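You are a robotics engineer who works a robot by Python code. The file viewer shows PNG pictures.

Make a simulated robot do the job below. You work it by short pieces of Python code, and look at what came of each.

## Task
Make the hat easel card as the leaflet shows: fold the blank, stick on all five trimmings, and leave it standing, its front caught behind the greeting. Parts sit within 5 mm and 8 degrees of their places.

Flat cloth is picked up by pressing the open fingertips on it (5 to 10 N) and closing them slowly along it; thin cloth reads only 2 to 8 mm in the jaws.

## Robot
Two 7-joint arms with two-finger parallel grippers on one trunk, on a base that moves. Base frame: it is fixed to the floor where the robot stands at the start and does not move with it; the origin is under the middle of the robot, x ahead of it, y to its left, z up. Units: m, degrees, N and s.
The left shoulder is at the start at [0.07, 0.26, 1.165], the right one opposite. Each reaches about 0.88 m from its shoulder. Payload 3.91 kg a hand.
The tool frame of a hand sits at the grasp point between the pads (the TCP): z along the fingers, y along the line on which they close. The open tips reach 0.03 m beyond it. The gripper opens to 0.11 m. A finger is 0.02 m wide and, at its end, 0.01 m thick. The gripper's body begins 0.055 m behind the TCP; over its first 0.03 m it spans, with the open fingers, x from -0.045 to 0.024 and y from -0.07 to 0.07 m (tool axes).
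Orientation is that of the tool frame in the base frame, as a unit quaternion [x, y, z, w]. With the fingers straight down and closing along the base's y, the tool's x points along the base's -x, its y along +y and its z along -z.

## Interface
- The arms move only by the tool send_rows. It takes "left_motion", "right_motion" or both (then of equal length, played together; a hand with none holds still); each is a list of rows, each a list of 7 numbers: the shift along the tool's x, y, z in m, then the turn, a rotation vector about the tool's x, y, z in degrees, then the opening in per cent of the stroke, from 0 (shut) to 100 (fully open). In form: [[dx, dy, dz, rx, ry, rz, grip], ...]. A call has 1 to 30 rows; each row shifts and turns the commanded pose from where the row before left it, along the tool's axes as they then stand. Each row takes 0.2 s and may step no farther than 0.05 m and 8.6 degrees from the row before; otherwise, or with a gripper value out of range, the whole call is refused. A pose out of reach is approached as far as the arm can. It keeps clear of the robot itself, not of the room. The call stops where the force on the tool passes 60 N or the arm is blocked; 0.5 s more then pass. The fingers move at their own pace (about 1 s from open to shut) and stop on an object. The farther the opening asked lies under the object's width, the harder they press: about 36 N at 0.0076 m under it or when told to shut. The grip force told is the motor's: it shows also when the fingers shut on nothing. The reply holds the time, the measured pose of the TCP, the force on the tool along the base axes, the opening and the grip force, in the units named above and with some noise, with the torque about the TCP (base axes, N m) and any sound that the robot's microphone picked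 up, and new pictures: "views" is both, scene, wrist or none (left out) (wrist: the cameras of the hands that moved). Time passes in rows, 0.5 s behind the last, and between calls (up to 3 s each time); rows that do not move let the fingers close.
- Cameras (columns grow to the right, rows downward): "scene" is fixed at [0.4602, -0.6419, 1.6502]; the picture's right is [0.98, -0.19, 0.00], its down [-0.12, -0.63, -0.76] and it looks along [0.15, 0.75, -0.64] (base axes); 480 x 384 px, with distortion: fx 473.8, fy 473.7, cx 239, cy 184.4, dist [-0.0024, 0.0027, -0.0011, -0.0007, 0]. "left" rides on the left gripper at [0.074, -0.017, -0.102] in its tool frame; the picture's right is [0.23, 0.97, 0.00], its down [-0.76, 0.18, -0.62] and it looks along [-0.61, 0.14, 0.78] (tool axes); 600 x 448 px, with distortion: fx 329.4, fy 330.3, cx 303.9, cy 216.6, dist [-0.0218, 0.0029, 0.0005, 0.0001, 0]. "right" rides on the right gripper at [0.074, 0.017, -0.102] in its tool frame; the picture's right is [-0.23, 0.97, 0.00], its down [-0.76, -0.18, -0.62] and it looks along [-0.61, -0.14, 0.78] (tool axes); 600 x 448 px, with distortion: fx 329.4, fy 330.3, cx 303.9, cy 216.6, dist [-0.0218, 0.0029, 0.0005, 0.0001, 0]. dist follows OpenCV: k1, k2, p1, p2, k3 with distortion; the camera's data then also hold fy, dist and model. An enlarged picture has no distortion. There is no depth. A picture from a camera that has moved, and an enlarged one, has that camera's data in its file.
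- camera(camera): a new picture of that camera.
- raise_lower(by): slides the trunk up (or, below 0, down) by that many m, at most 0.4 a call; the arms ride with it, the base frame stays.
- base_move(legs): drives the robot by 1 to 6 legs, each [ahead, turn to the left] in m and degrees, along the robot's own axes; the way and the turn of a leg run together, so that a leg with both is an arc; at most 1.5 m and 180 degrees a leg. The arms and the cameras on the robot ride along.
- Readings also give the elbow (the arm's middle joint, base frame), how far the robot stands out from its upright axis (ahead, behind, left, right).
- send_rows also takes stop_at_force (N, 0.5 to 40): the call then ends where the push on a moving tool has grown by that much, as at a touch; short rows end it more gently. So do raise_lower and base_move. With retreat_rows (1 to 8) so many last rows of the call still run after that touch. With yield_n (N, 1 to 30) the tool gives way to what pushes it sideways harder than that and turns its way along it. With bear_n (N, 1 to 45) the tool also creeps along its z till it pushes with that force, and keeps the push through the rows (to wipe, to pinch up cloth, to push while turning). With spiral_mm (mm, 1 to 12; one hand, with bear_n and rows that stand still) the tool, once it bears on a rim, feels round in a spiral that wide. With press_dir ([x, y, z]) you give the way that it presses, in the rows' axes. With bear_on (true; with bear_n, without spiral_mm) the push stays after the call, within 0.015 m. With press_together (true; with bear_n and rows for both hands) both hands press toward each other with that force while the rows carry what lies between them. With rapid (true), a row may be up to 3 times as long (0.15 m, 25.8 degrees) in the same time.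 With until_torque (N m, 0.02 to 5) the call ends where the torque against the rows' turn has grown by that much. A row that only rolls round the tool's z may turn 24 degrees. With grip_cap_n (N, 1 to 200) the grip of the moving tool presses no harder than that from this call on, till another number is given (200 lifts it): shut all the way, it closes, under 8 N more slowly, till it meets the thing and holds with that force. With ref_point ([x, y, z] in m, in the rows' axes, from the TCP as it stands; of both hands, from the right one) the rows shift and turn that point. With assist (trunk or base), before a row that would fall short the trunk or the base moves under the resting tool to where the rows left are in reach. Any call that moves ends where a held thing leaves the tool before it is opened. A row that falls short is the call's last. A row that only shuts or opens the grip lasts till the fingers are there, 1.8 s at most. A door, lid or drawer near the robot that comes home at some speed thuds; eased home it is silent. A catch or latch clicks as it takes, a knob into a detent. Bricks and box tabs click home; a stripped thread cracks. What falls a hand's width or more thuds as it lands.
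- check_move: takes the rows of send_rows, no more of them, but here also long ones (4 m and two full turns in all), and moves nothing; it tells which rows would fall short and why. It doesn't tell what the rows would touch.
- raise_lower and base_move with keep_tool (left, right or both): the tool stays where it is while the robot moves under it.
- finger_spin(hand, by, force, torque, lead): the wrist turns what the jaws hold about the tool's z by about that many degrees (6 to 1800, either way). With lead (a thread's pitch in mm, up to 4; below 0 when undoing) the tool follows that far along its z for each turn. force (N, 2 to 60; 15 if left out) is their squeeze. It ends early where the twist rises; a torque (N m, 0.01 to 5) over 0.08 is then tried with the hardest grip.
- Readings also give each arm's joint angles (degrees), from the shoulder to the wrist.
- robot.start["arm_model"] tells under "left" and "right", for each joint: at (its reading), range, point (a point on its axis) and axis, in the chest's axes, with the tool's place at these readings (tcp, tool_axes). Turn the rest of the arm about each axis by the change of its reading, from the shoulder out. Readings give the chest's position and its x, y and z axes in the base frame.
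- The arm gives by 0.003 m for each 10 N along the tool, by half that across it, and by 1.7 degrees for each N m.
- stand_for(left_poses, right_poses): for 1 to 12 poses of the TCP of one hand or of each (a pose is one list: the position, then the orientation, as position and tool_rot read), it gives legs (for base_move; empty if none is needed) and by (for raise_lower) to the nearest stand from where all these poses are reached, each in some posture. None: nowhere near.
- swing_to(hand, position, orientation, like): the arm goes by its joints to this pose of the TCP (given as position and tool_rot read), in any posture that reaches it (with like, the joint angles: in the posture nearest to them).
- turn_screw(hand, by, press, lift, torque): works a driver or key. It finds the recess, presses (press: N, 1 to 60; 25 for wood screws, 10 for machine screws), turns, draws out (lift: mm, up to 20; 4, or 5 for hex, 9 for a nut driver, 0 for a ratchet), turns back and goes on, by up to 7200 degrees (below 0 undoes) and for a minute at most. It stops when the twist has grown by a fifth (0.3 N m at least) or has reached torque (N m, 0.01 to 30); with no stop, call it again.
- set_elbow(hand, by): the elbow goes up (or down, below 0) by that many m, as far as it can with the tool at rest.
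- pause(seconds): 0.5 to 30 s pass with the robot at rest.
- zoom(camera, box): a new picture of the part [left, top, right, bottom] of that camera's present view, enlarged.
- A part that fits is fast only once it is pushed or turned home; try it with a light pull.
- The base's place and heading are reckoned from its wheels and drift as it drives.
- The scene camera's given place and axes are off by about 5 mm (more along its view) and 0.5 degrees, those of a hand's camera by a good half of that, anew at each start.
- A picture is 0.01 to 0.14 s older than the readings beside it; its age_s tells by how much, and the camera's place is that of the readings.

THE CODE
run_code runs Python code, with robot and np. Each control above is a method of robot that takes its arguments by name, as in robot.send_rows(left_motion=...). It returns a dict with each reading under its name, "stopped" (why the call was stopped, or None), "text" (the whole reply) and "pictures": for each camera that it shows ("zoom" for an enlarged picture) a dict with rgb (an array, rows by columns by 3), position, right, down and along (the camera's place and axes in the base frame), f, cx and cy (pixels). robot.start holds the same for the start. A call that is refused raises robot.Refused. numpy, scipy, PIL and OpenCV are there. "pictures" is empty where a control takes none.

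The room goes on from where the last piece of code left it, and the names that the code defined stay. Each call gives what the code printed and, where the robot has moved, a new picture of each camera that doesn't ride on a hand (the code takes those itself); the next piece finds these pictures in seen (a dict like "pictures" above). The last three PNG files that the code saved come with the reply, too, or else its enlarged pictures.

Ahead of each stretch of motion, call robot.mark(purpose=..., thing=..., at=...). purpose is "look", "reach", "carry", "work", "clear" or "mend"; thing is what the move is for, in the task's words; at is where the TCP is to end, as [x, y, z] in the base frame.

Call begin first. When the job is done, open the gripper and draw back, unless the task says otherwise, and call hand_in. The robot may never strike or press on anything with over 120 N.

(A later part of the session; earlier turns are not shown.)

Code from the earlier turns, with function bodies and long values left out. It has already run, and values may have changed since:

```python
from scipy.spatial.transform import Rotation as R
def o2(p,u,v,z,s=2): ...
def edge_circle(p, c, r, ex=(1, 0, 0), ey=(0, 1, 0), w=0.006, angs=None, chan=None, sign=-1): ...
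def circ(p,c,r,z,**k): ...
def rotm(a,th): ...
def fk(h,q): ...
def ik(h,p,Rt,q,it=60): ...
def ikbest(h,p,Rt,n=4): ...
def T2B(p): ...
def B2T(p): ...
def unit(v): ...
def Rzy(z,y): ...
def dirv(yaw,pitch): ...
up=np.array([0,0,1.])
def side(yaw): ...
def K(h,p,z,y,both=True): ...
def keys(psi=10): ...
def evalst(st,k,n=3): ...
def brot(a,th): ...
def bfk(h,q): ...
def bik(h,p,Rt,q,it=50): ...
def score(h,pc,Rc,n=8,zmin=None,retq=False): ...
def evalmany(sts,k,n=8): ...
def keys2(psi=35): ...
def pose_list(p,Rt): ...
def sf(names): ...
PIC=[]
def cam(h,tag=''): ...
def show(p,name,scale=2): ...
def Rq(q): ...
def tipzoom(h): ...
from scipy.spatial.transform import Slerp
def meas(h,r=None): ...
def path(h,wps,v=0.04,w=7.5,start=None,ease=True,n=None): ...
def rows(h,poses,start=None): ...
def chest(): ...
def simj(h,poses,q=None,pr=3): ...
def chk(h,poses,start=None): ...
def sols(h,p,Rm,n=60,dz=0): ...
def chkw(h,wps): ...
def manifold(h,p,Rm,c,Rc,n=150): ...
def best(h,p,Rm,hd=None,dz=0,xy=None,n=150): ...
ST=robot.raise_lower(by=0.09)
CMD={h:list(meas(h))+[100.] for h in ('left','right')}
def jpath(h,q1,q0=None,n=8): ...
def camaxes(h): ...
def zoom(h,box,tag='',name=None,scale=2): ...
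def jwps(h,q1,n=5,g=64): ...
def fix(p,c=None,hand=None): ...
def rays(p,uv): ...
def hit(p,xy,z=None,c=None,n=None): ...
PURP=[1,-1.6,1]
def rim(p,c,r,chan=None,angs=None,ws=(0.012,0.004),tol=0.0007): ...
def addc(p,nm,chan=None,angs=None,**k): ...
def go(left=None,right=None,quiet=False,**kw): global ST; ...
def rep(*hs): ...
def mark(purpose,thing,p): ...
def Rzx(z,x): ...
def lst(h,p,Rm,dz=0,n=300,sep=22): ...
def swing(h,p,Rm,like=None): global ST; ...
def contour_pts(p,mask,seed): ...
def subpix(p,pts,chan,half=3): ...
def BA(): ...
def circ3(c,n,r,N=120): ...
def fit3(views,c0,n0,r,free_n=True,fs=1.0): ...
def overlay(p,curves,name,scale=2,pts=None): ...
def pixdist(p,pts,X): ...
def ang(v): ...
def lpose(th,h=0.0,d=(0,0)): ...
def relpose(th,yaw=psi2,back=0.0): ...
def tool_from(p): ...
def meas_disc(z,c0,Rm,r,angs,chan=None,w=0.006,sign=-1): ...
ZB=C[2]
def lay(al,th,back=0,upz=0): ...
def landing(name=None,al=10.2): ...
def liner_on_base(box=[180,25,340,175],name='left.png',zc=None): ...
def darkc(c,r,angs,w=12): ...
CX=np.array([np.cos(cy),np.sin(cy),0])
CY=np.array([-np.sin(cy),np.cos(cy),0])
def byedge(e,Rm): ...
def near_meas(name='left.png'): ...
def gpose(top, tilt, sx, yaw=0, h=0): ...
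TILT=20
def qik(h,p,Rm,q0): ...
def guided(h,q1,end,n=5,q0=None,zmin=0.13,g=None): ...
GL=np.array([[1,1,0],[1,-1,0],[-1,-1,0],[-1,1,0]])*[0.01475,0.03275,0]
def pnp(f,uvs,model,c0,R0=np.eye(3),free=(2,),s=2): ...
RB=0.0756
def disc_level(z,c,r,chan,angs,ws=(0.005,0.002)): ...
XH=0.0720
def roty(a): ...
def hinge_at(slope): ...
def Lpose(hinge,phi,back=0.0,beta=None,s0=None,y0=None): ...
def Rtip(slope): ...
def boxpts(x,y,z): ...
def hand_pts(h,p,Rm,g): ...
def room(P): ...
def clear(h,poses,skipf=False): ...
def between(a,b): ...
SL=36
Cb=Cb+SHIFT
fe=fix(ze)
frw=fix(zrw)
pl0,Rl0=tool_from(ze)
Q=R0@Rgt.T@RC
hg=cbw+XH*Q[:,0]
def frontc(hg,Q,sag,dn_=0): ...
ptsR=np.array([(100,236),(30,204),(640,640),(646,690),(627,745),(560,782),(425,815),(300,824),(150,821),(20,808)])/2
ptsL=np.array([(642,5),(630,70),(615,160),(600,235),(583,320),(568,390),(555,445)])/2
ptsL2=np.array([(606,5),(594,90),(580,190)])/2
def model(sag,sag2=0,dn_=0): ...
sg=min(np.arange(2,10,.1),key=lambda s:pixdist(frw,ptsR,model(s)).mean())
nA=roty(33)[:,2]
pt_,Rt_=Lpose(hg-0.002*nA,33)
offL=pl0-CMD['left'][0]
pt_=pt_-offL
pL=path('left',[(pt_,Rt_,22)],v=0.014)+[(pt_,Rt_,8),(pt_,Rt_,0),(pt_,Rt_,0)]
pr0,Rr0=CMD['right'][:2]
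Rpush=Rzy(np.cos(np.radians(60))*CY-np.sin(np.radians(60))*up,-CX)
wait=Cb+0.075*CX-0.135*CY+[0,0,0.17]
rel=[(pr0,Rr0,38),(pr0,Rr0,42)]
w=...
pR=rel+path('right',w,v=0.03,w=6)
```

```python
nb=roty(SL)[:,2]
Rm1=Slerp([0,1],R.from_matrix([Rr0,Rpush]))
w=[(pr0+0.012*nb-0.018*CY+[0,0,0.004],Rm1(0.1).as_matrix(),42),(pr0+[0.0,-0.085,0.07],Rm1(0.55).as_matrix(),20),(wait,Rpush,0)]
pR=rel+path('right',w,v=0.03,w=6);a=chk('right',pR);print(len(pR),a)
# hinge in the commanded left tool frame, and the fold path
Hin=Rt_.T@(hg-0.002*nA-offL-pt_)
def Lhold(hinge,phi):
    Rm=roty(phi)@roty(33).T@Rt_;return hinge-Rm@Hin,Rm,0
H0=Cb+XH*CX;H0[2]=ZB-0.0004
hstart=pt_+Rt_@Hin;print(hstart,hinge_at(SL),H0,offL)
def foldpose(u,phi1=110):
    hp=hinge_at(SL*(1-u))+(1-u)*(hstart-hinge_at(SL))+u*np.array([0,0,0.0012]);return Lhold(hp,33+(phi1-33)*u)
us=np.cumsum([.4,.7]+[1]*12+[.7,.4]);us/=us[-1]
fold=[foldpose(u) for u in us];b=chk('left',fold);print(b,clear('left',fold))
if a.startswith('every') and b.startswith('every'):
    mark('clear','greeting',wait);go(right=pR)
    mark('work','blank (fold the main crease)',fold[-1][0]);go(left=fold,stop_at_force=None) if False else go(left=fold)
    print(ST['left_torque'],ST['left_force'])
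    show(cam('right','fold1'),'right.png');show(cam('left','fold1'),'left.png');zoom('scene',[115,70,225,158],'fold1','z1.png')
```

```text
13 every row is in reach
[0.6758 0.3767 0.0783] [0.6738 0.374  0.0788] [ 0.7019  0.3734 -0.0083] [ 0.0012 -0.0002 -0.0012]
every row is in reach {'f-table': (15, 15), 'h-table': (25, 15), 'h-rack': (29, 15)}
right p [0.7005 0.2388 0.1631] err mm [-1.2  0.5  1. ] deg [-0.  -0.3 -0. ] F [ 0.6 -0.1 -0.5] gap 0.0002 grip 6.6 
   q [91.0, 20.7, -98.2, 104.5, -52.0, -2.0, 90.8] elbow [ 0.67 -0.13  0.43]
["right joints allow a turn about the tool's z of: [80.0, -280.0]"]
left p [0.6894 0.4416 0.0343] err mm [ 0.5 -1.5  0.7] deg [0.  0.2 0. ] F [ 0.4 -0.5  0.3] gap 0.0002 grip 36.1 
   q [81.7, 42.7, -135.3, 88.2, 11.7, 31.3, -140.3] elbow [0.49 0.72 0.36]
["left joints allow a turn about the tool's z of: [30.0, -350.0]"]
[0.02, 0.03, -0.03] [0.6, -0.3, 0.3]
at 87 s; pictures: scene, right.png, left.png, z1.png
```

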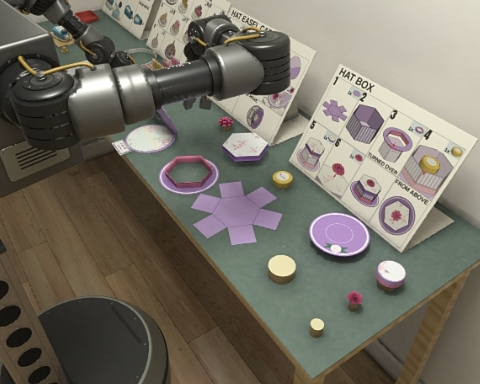

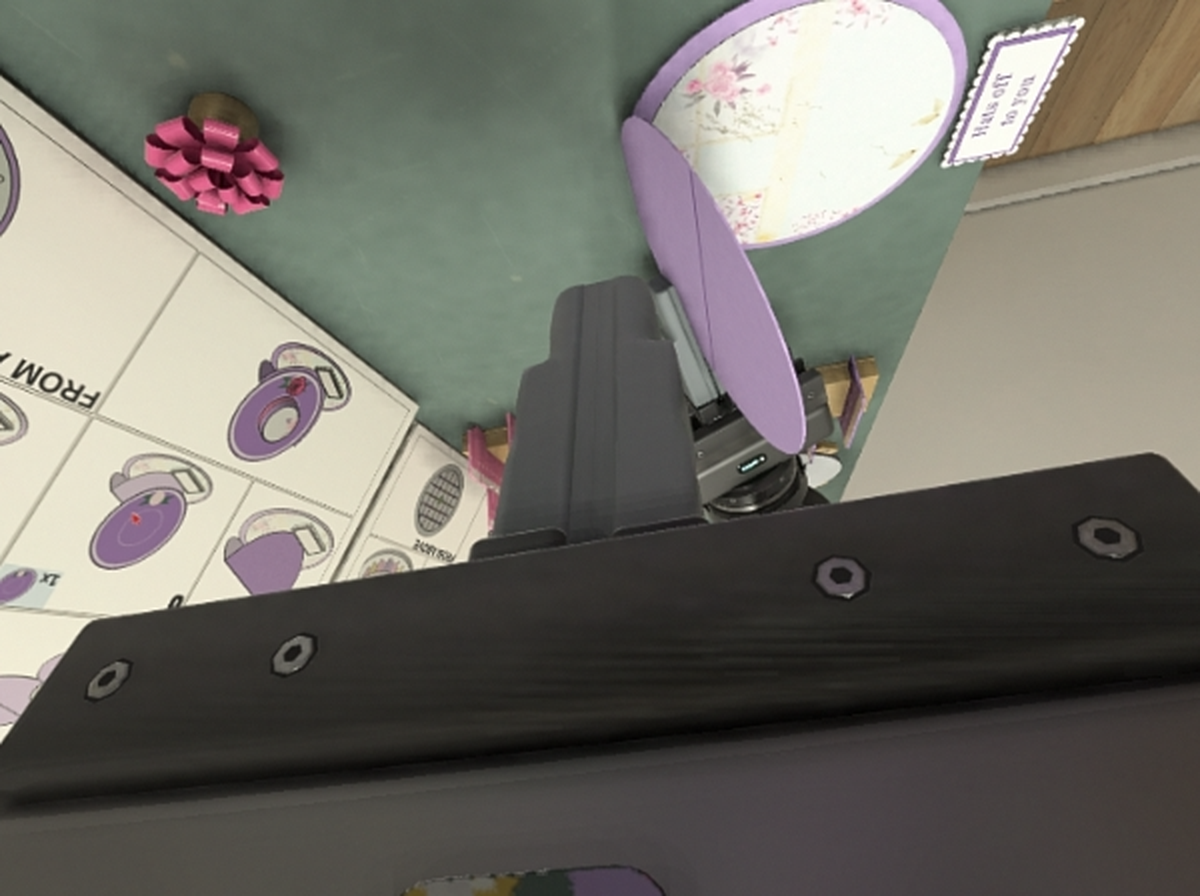

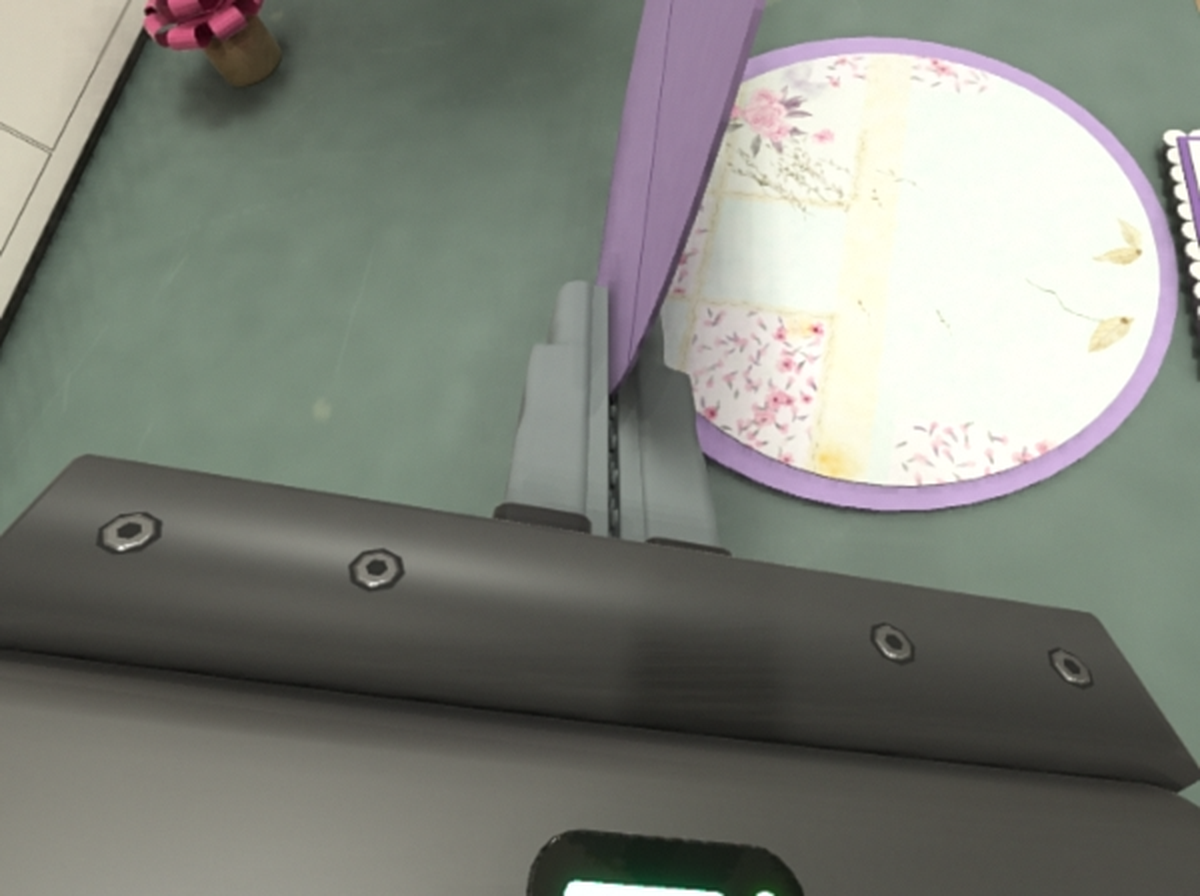

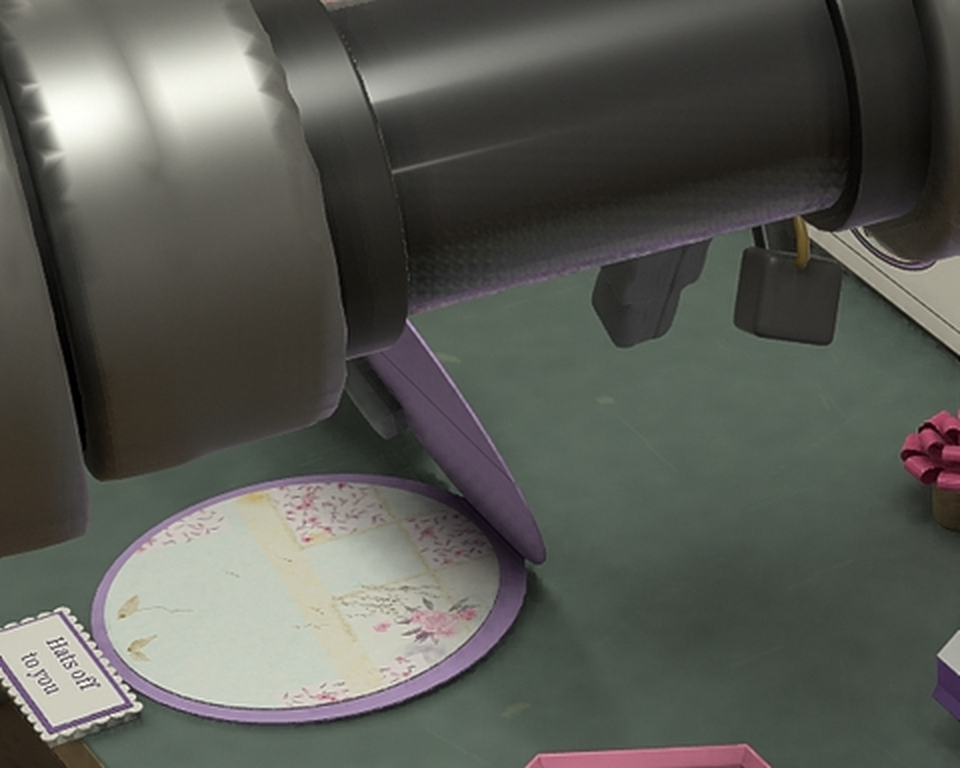

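```python
zga=zoom('right',[450,0,570,100],'fallen','right.png')
zgb=zoom('scene',[103,130,143,162],'fallen','z1.png')
zgc=zoom('left',[340,0,600,270],'fallen','left.png')
```

```text
at 87 s; pictures: right.png, z1.png, left.png
```

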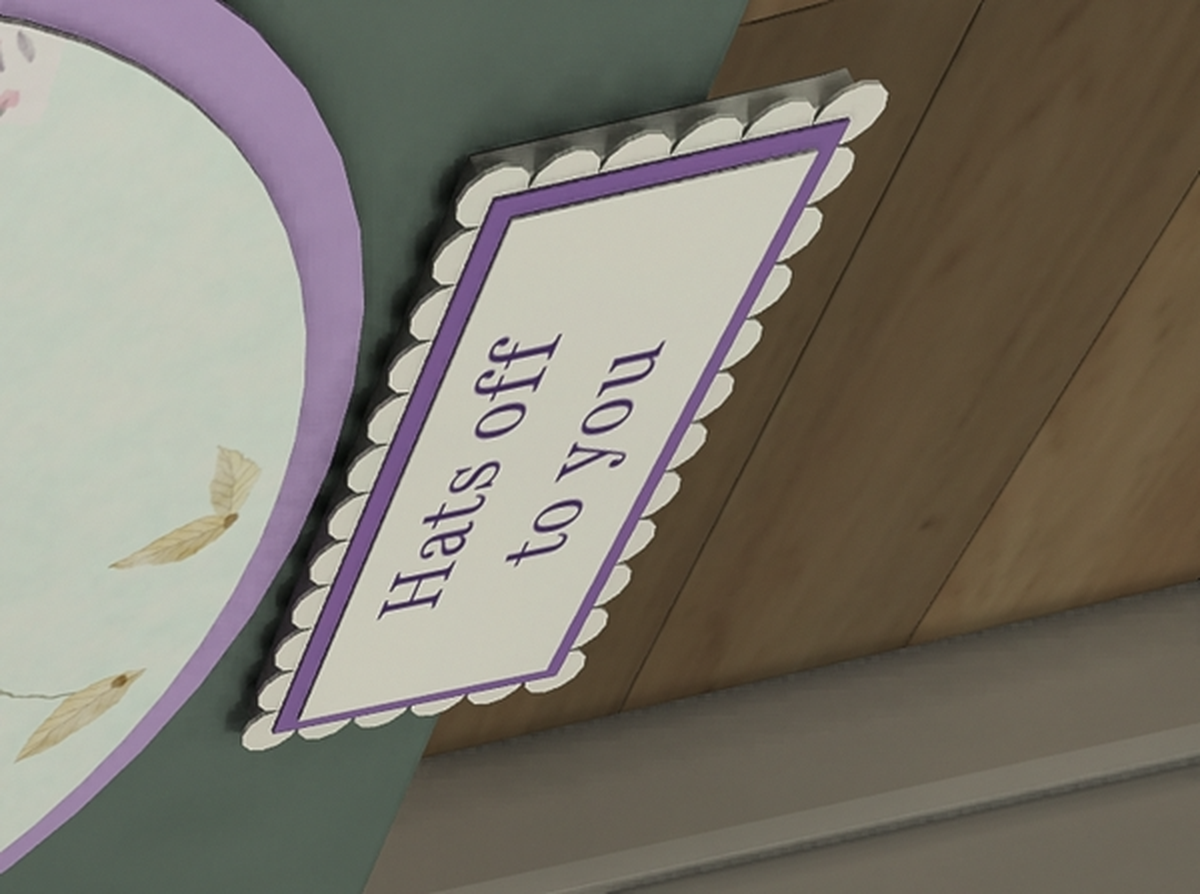

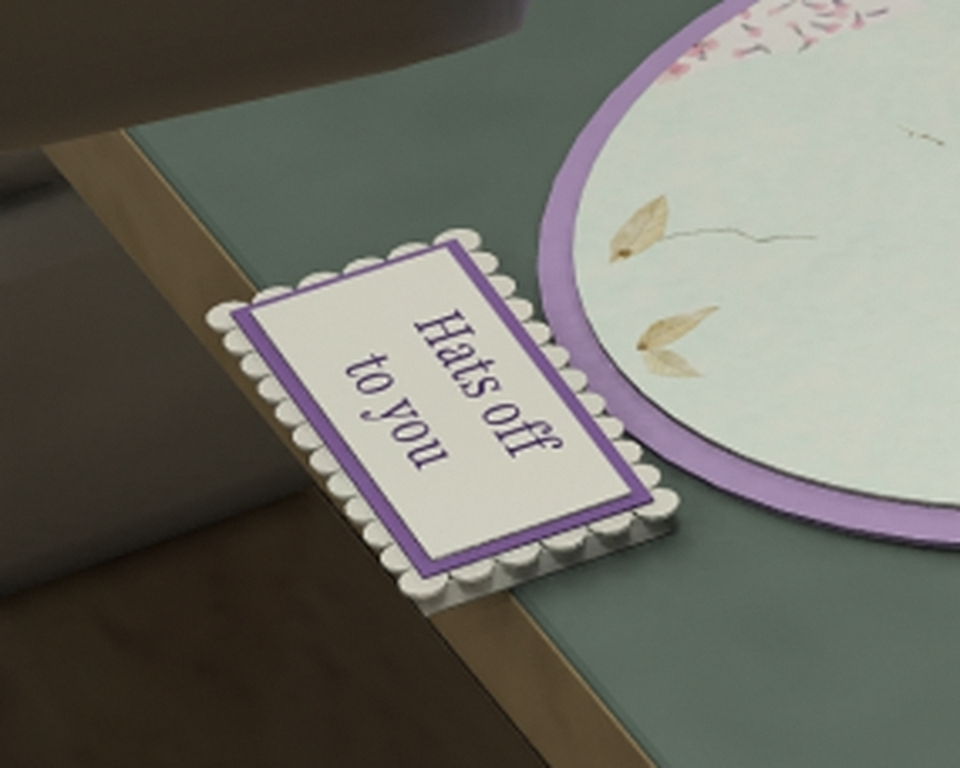

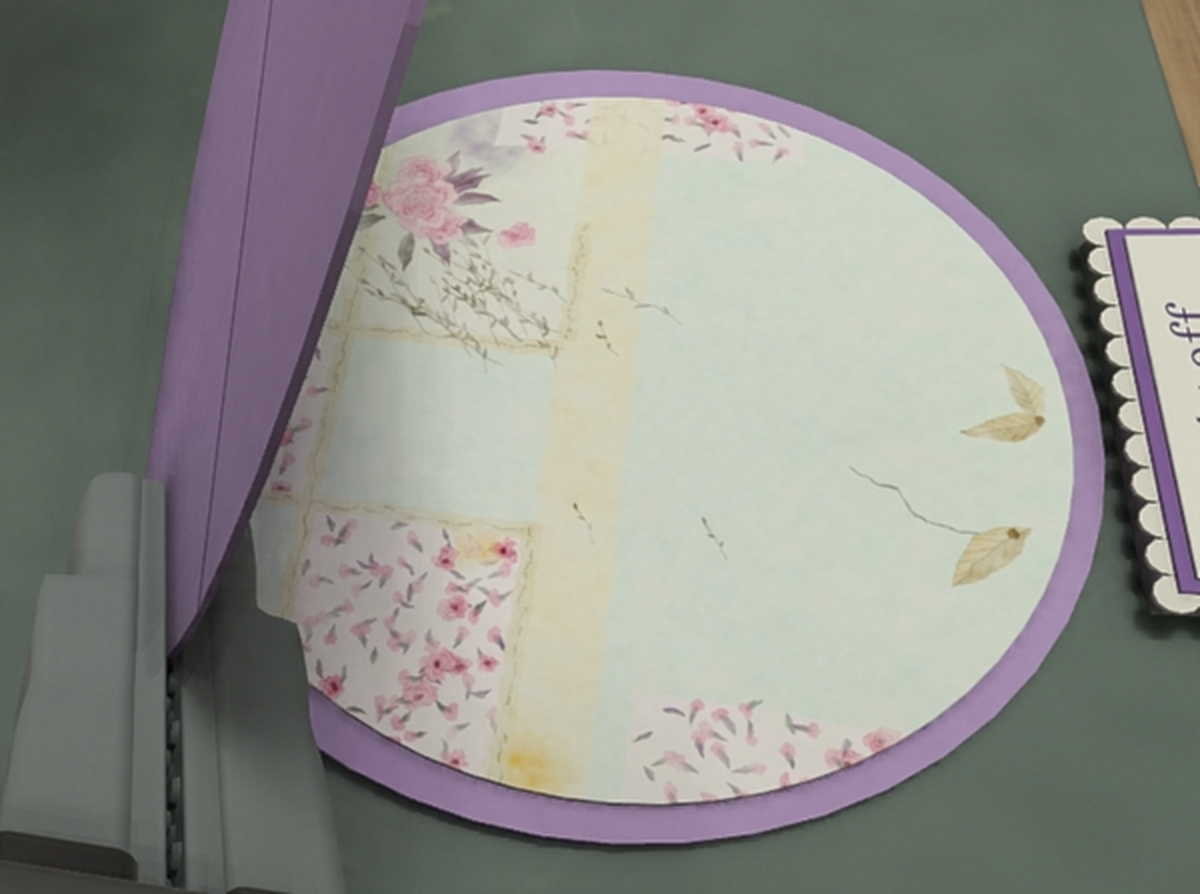

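```python
ca,Ra,aa,ea=pnp(fix(zga),[(273,733),(493,198),(850,119),(554,677)],GL,[0.535,0.37,-0.002]);print('right',ca,aa,ea)
cs_,Rs_,as_,es_=pnp(fix(zgb),[(456,238),(653,501),(420,580),(229,313)],GL,[0.535,0.37,-0.002]);print('scene',cs_,as_,es_)
print('scene at z',np.mean([o2(fix(zgb),*uv,-0.002) for uv in [(456,238),(653,501),(420,580),(229,313)]],0))
print('table edge',o2(fix(zga),746,5,-0.0087),o2(fix(zga),365,890,-0.0087),o2(fix(zgb),125,130,-0.0087))
cb,e,ub=disc_level(zgc,Cb,RB,PURP,np.r_[-130:-40:-1,70:300:2] if False else np.r_[75:300:2]);print('base (left cam)',cb,e)
cl,e,ul=disc_level(zgc,Cb+[-0.002,0.001,0.0008],0.0687,[-0.3,1.2,-0.3],np.r_[75:300:2]);print('liner',cl,(cl-cb)*1000)
zgd=zoom('right',[300,0,500,150],'fallen');cb2,e,ub=disc_level(zgd,Cb,RB,PURP,np.r_[60:225:2,285:320:2]);print('base (right cam)',cb2,e)
for h,z in (('left',zgc),('right',zga)): print(h,tool_from(z)[0]-CMD[h][0])
```

```text
right [ 0.5367  0.3726 -0.0016] [-2.52] 0.76
scene [0.5297 0.3598 0.0074] [-2.94] 0.88
scene at z [ 0.5339  0.3729 -0.002 ]
table edge [ 0.5295  0.3324 -0.0087] [ 0.5296  0.4471 -0.0087] [ 0.5287  0.4619 -0.0087]
base (left cam) [ 0.6314  0.3745 -0.0057] [0.56 2.37]
liner [ 0.6292  0.3756 -0.0049] [-2.1977  1.0979  0.7881]
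base (right cam) [ 0.6274  0.3742 -0.01  ] [0.69 2.43]
left [ 0.0011 -0.0006  0.0009]
right [-0.0009 -0.0006  0.0024]
at 87 s; pictures: 324_zoom.png
```

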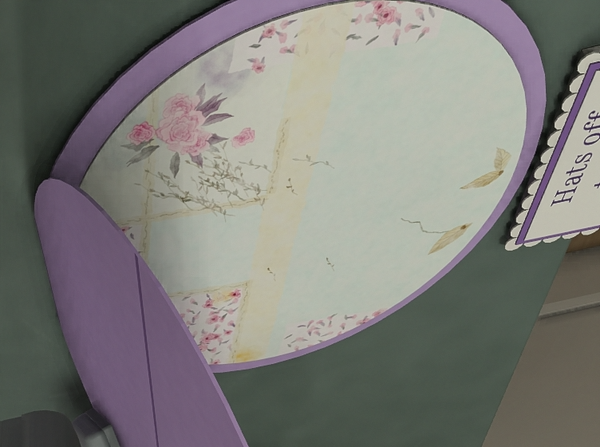

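```python
def base_pose(z,c0,angs=np.r_[75:300:2],ws=(0.005,0.002)):
    f=fix(z);c=np.array(c0,float);n=up
    for w in ws:
        a=unit(CX-n*(n@CX));b=np.cross(n,a)
        P,u=edge_circle(f,c,RB,a,b,w=w,angs=angs,chan=PURP);c,n,e=fit3([(f,u)],c,n,RB,True,0.5)
    a=unit(CX-n*(n@CX));print('centre',c,'slope %.1f roll %.1f'%(np.degrees(np.arcsin(a[2])),np.degrees(np.arcsin(-n@CY))),'front z %.4f hinge'%(c-RB*a)[2],c+XH*a,e);return c,n
c_,n_=base_pose(zgc,cb)
print('model hinge',CMD['left'][0]+CMD['left'][1]@Hin)
GF=np.array([0.5355,0.3727,-0.002])
gp,Rg=gpose(GF+[0,0.005,0],TILT,-1,-2.7);lst('right',gp,Rg,sep=40)
Hn=CMD['left'][0]+CMD['left'][1]@Hin+0.027*CX
print(clear('left',[Lhold(Hn,p) for p in (95,100,110,120)]))
```

```text
centre [ 0.6303  0.374  -0.0062] slope 1.0 roll -0.2 front z -0.0075 hinge [ 0.7023  0.3722 -0.005 ] [0.03 0.44]
model hinge [ 0.7019  0.3734 -0.0067]
     [  72   -9 -100   96  -65  -26  108] score 14 elbow [0.63 0.07 0.3 ]
     [  18  -16  -63   98   57 -107  -68] score 7 elbow [0.4  0.08 0.09]
     [   8  -19  -48  101   16 -104  -47] score 4 elbow [0.35 0.09 0.08]
{'f-table': (12, 3), 'h-table': (10, 3), 'h-rack': (19, 3), 'w-rack': (19, 1)}
at 87 s; pictures: none, as the robot has not moved
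```

```python
Hc=CMD['left'][0]+CMD['left'][1]@Hin;Hn=Hc+0.027*CX+[0,0,-0.0021]
us=np.cumsum([.4,.8,1,1,1,1,.8,.4]);us/=us[-1]
pL=[Lhold(Hc+(Hn-Hc)*np.array([u,u,u**3]),110-14*u) for u in us]
gpre=gp+[0,-0.004,0.022]
pR=path('right',[(np.array([0.58,0.28,0.12]),Slerp([0,1],R.from_matrix([Rpush,Rg]))(0.7).as_matrix(),35),(gpre,Rg,44)],v=0.03)
a,b=chk('left',pL),chk('right',pR+[(gp,Rg,44)]);print(a,b,len(pR),clear('right',pR))
if a.startswith('every') and b.startswith('every'):
    mark('mend','greeting',gp)
    go(left=pL,right=pR)
    zg7=zoom('right',[200,0,400,200],'regrip','right.png');zgc=zoom('left',[340,0,600,270],'regrip','left.png')
    c_,n_=base_pose(zgc,c_+0.027*CX+[0,0,-0.001],ws=(0.008,0.003,0.002))
```

```text
every row is in reach every row is in reach 10 {'f-table': (24, 9)}
left p [0.7275 0.4421 0.0343] err mm [ 1.3 -0.2  0.5] deg [ 0.2  0.  -0.1] F [-0.5 -0.3 -0.4] gap 0.0002 grip 35.9 
   q [79.9, 37.8, -126.7, 75.7, -1.4, 44.0, -130.5] elbow [0.51 0.7  0.35]
right p [0.5359 0.3628 0.0472] err mm [ 0.9 -0.6  0.4] deg [ 0.   0.  -0.1] F [-0.6 -0.2 -0.2] gap 0.051 grip 0.0 
   q [80.6, -10.1, -106.1, 100.6, -58.9, -21.1, 114.8] elbow [0.65 0.07 0.35]
["left joints allow a turn about the tool's z of: [50.0, -350.0]", "right joints allow a turn about the tool's z of: [60.0, -300.0]"]
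centre [ 0.6565  0.3741 -0.0079] slope 0.0 roll -0.2 front z -0.0079 hinge [ 0.7284  0.3723 -0.0078] [0.03 0.37]
at 90 s; pictures: scene, right.png, left.png
```

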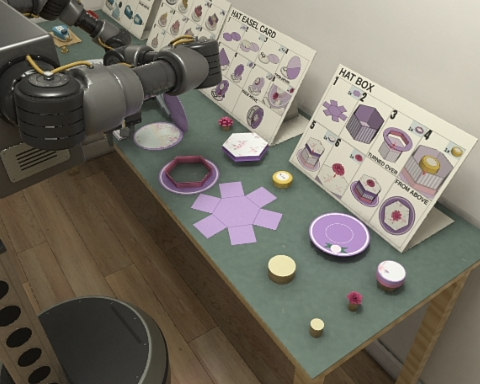

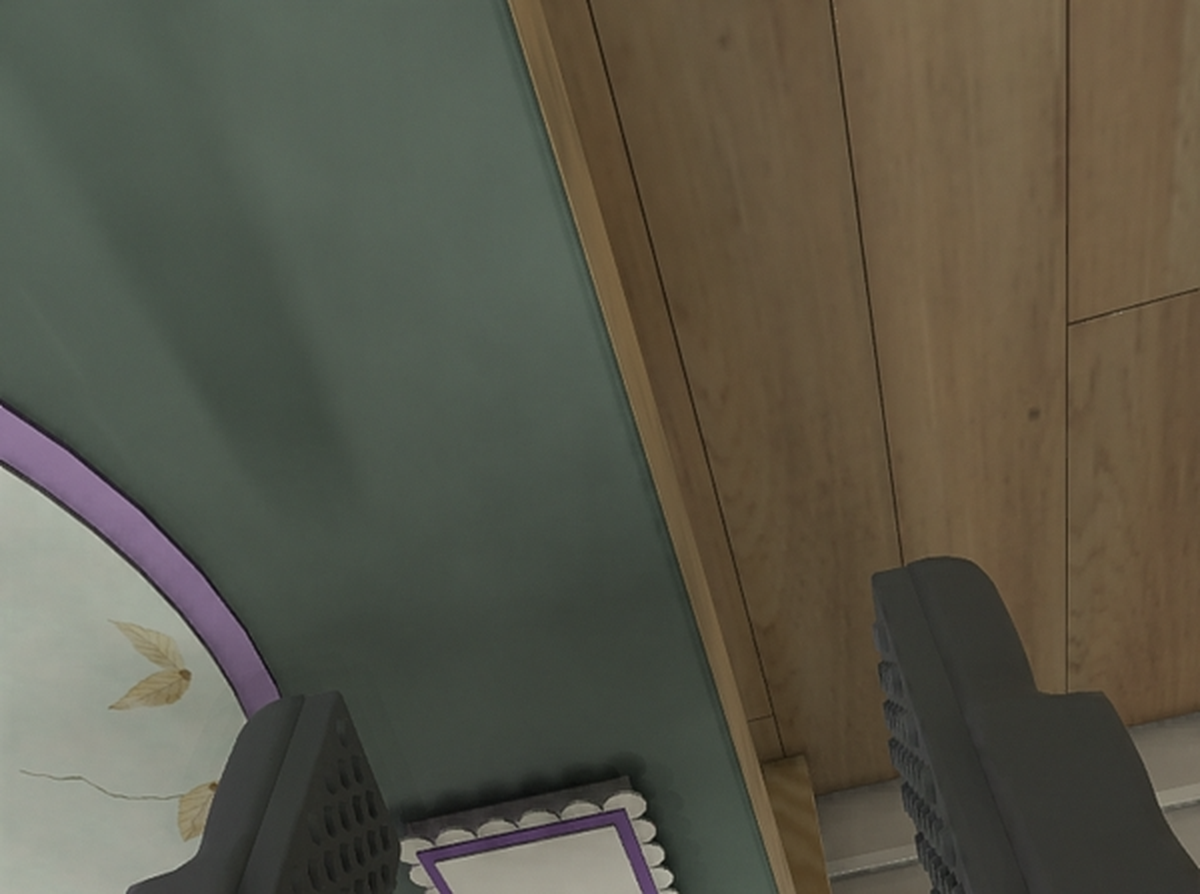

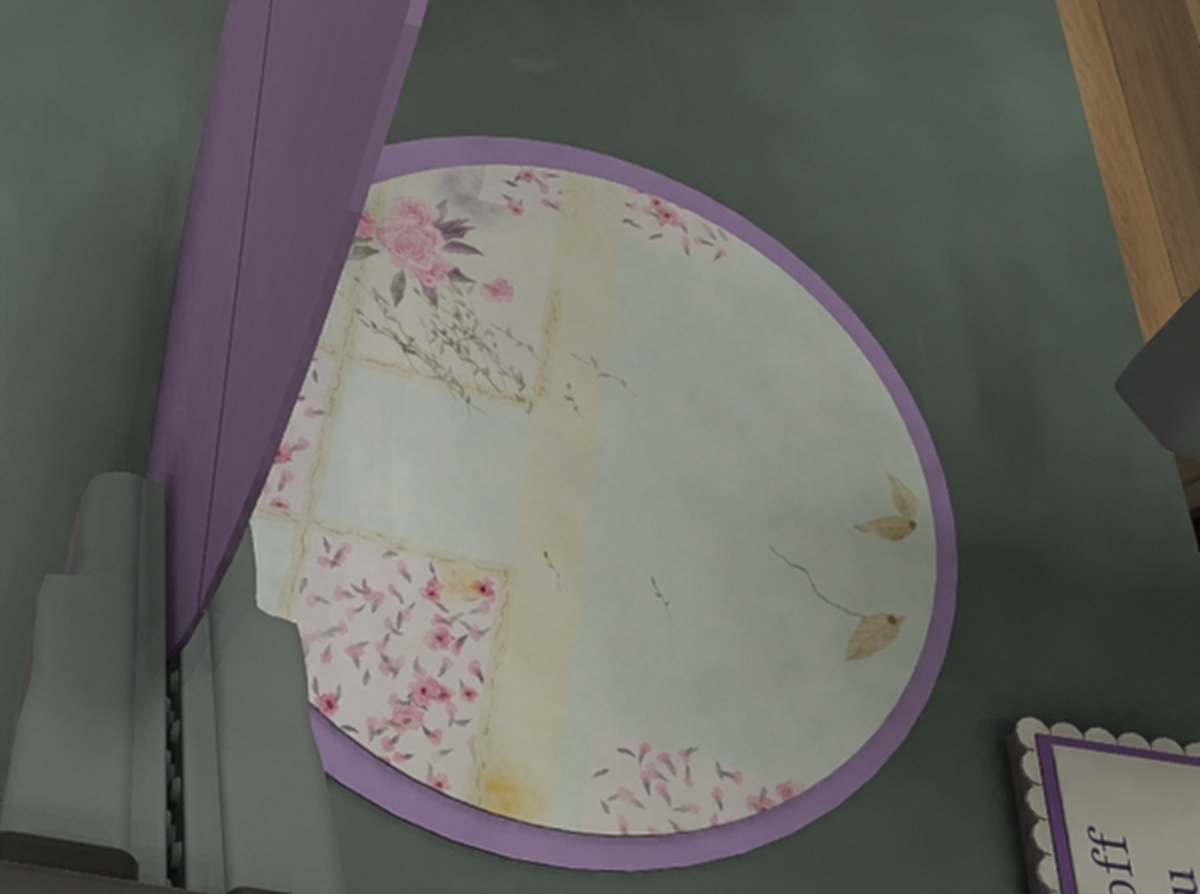

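```python
show(cam('right','regrip'),'right.png');show(cam('left','regrip'),'left.png');zgb=zoom('scene',[95,105,175,169],'fallen','z1.png')
```

```text
at 90 s; pictures: right.png, left.png, z1.png
```

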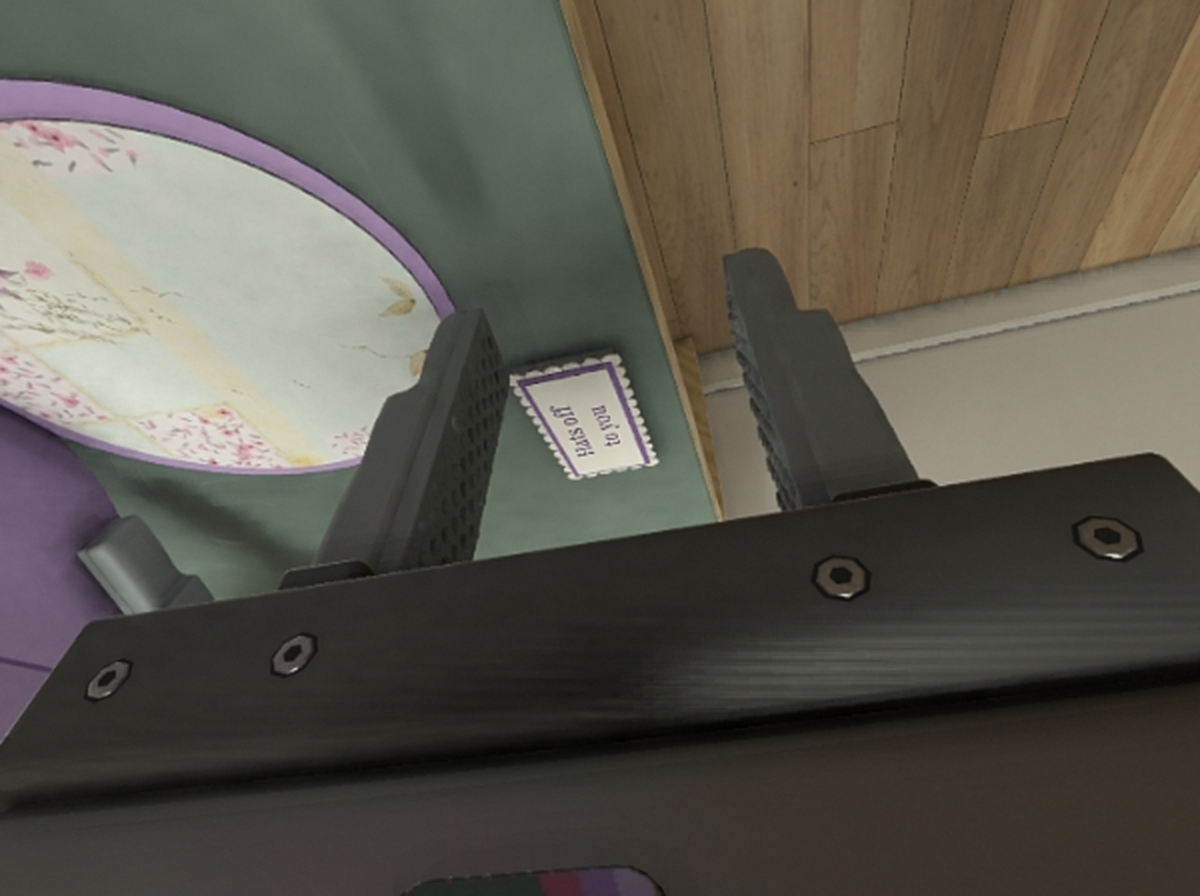

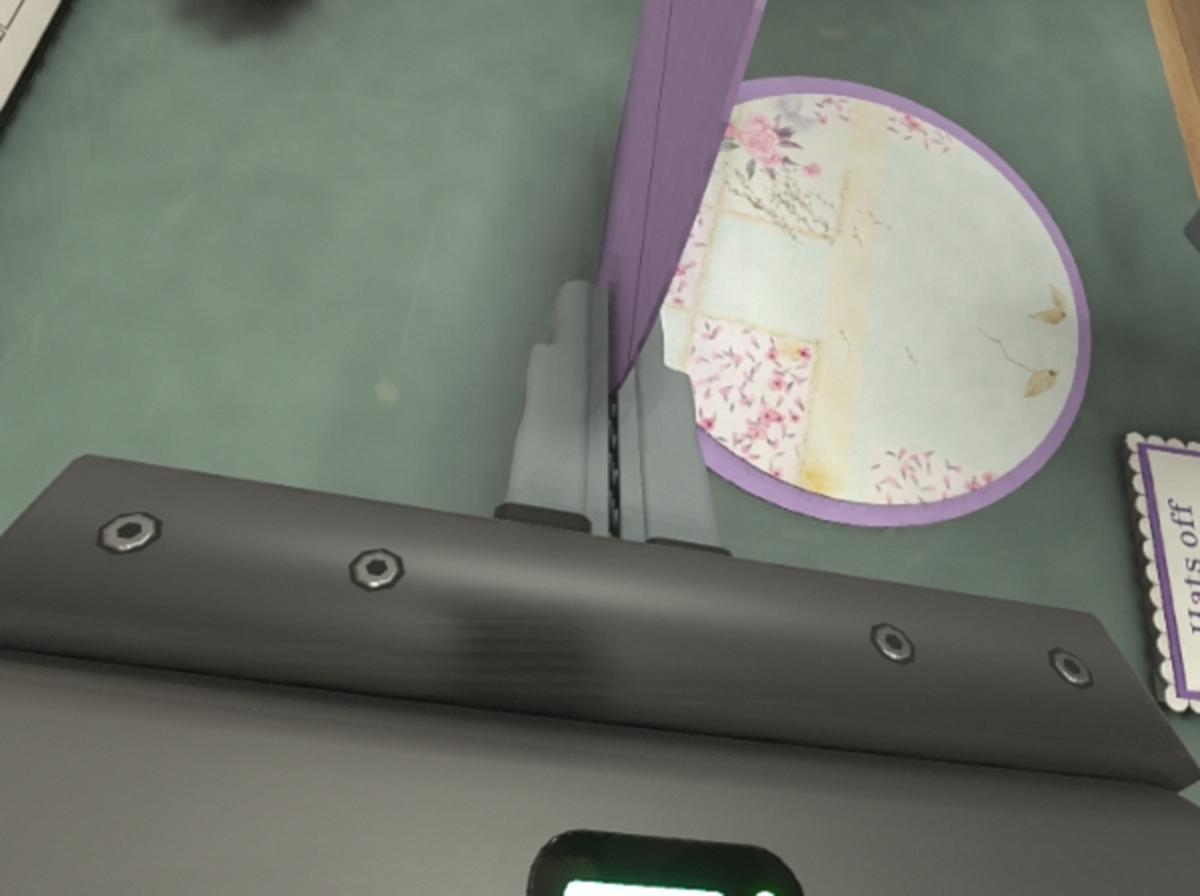

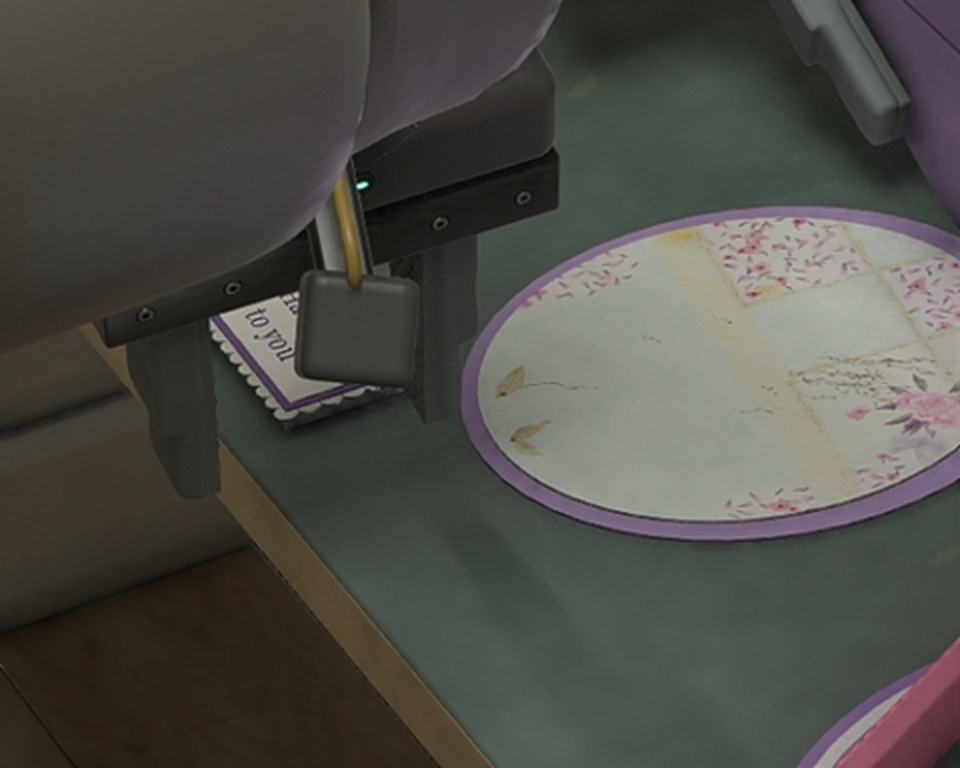

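```python
zga=zoom('right',[240,165,345,250],'fallen','right.png')
```

```text
at 90 s; pictures: right.png
```

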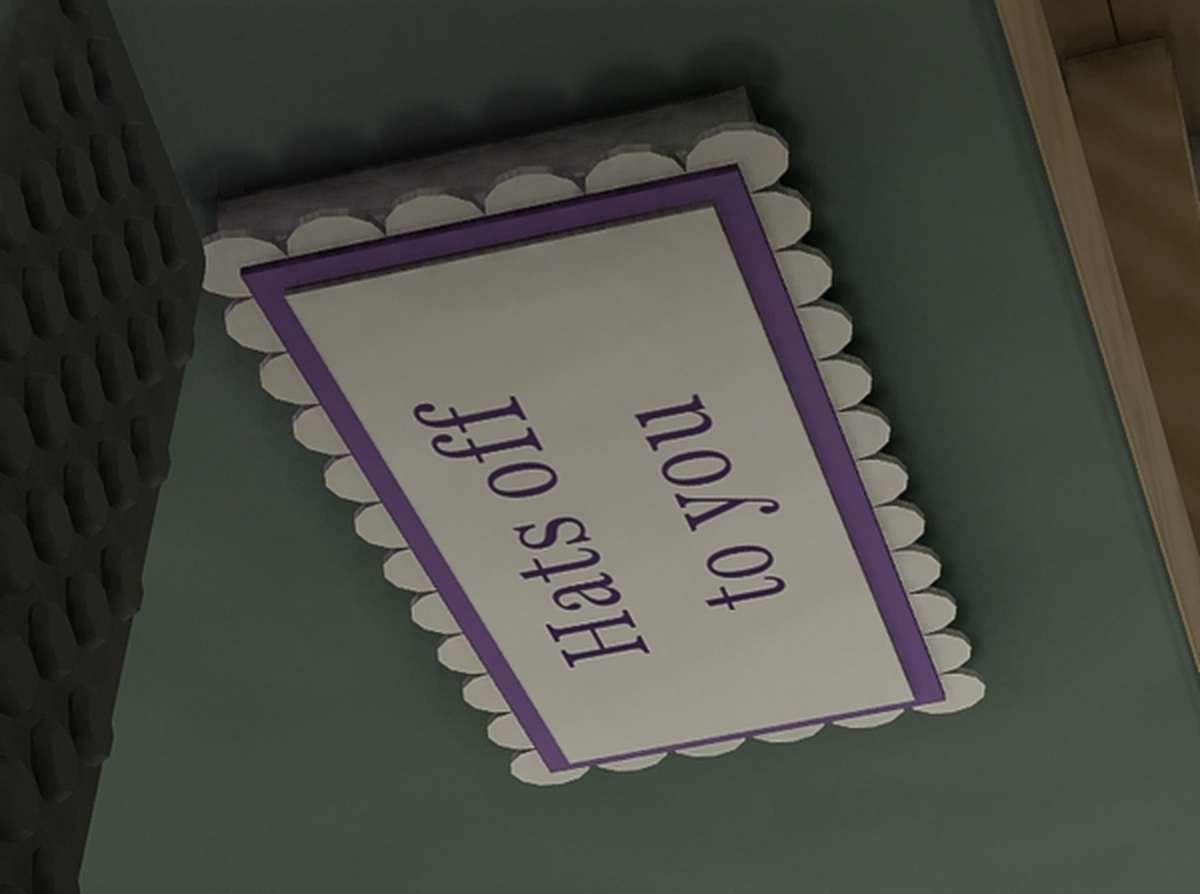

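```python
ca,Ra,aa,ea=pnp(fix(zga),[(551,772),(242,273),(738,168),(945,699)],GL,[0.555,0.45,-0.002]);print('right',ca,aa,ea)
print(pnp(fix(zga),[(551,772),(242,273),(738,168),(945,699)],GL,ca,free=(0,1,2))[2:])
pL_=fix(PIC[-1]);print('left cam corners',o2(pL_,1137,444,-0.002),o2(pL_,1178,698,-0.002))
GF=ca.copy();GF[2]=-0.002
for t in (20,28):
    gp,Rg=gpose(GF+[0,0.003,0],t,-1,aa[0]);lst('right',gp,Rg,sep=40)
    print(t,chk('right',path('right',[(gp+[0,-0.01,0.02],Rg,44),(gp,Rg,44)],v=0.025)),between(tuple(CMD['left']),(gp,Rg,44)))
```

```text
right [ 0.5606  0.4496 -0.003 ] [-1.5] 0.54
(array([-0.16, -0.13, -1.54]), 0.19)
left cam corners [ 0.579  0.42  -0.002] [ 0.5806  0.4845 -0.002 ]
     [ 64 -18 -87  72 -71 -28  88] score 5 elbow [0.59 0.12 0.27]
20 every row is in reach 38
     [ 60 -12 -86  81 -63 -32  84] score 11 elbow [0.6  0.08 0.24]
     [  89  -21 -126   86  -29  -11  114] score 2 elbow [0.62 0.13 0.4 ]
     [ 34 -20 -45  75 -83 -64  57] score 1 elbow [0.49 0.11 0.15]
28 every row is in reach 49
at 90 s; pictures: scene
```

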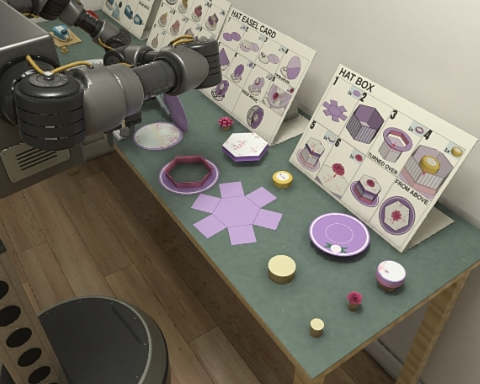

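```python
T2=23
p0,R0=tool_from(zga);offR=p0-CMD['right'][0];print(offR)
gp,Rg=gpose(ca+[0,0.005,0],T2,-1,aa[0]);gp=gp-offR
pR=path('right',[(gp+[0,-0.012,0.02],Rg,44),(gp+[0,0,0.003],Rg,44)],v=0.022);a=chk('right',pR);print(a)
mark('mend','greeting',gp)
go(right=pR)
zg7=zoom('right',[200,40,400,240],'regrip','right.png')
```

```text
[0.0005 0.0008 0.001 ]
every row is in reach
right p [0.5597 0.4417 0.0256] err mm [-0.1 -0.3 -0.1] deg [ 0. -0.  0.] F [ 0.6 -0.1  1.1] gap 0.0491 grip 0.1 
   q [77.0, -18.1, -107.4, 79.4, -51.8, -15.4, 101.2] elbow [0.62 0.12 0.34]
["right joints allow a turn about the tool's z of: [90.0, -280.0]"]
at 91 s; pictures: scene, right.png
```

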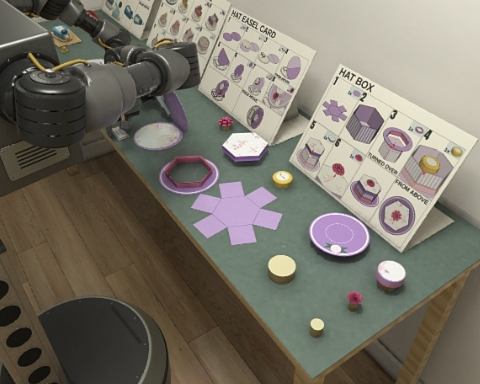

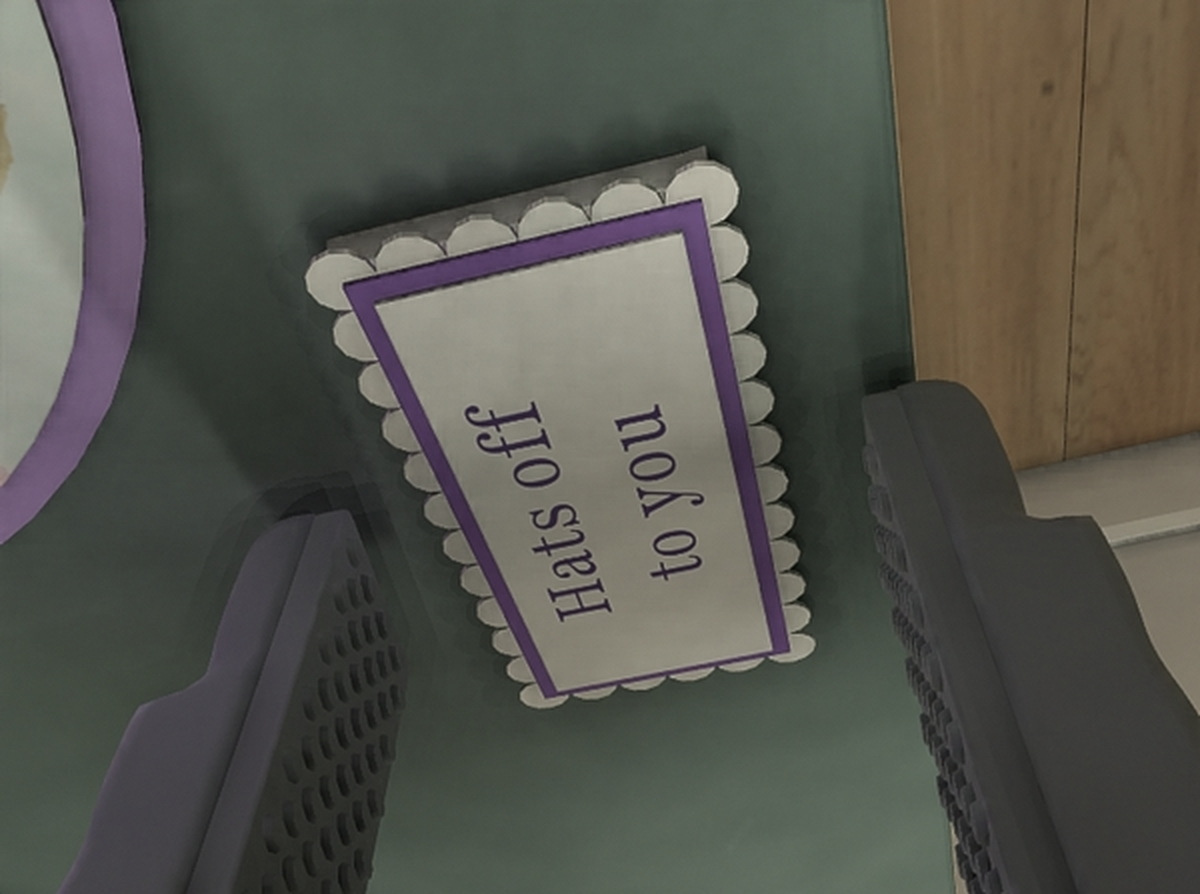

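```python
p0,R0=tool_from(zg7)
cg,Rgg,a_,e_=pnp(fix(zg7),[(544,699),(343,284),(702,199),(790,652)],GL,ca);print(cg,a_,e_)
dx=cg[0]-(p0+R0@[0,0,0.03])[0];dz=(cg[2]-0.005)-(p0+R0@[0.01,0,0.03])[2];print(dx,dz,R0.T@(cg-p0))
gp2=CMD['right'][0]+[dx,0,np.clip(dz,-0.004,0.002)]
go(right=[(gp2,Rg,40),(gp2,Rg,20),(gp2,Rg,0),(gp2,Rg,0),(gp2,Rg,0)],grip_cap_n=20)
go(right=[(gp2+[0,0,z],Rg,0) for z in (0.002,0.006,0.011)]);rep('left')
zg8=zoom('right',[200,40,400,240],'regrip','right.png')
```

```text
[ 0.5616  0.4499 -0.0025] [-1.62] 0.36
0.0003889626594653084 -0.0032483636549254036 [ 0.0046 -0.0005  0.0304]
right p [0.5616 0.4434 0.0217] err mm [ 1.4  1.3 -0.8] deg [-0.1 -0.  -0.2] F [-1.3  0.1  0.8] gap 0.0331 grip 21.4 
   q [76.5, -18.2, -107.6, 78.9, -51.6, -15.6, 101.1] elbow [0.62 0.12 0.34]
["right joints allow a turn about the tool's z of: [90.0, -280.0]"]
right p [0.5608 0.4428 0.0348] err mm [0.6 0.7 1.3] deg [-0.1 -0.  -0.2] F [-0.2 -0.1 -0.5] gap 0.0331 grip 21.2 
   q [77.6, -18.0, -106.4, 80.2, -52.9, -15.4, 102.1] elbow [0.62 0.12 0.34]
["right joints allow a turn about the tool's z of: [90.0, -280.0]"]
left p [0.7273 0.442  0.034 ] err mm [ 1.2 -0.2  0.2] deg [ 0.2  0.  -0.1] F [-0.5  0.6 -0.3] gap 0.0002 grip 36.2 
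   q [79.3, 37.6, -126.7, 75.1, -1.2, 44.2, -130.6] elbow [0.51 0.7  0.35]
["right joints allow a turn about the tool's z of: [90.0, -280.0]"]
at 94 s; pictures: scene, right.png
```

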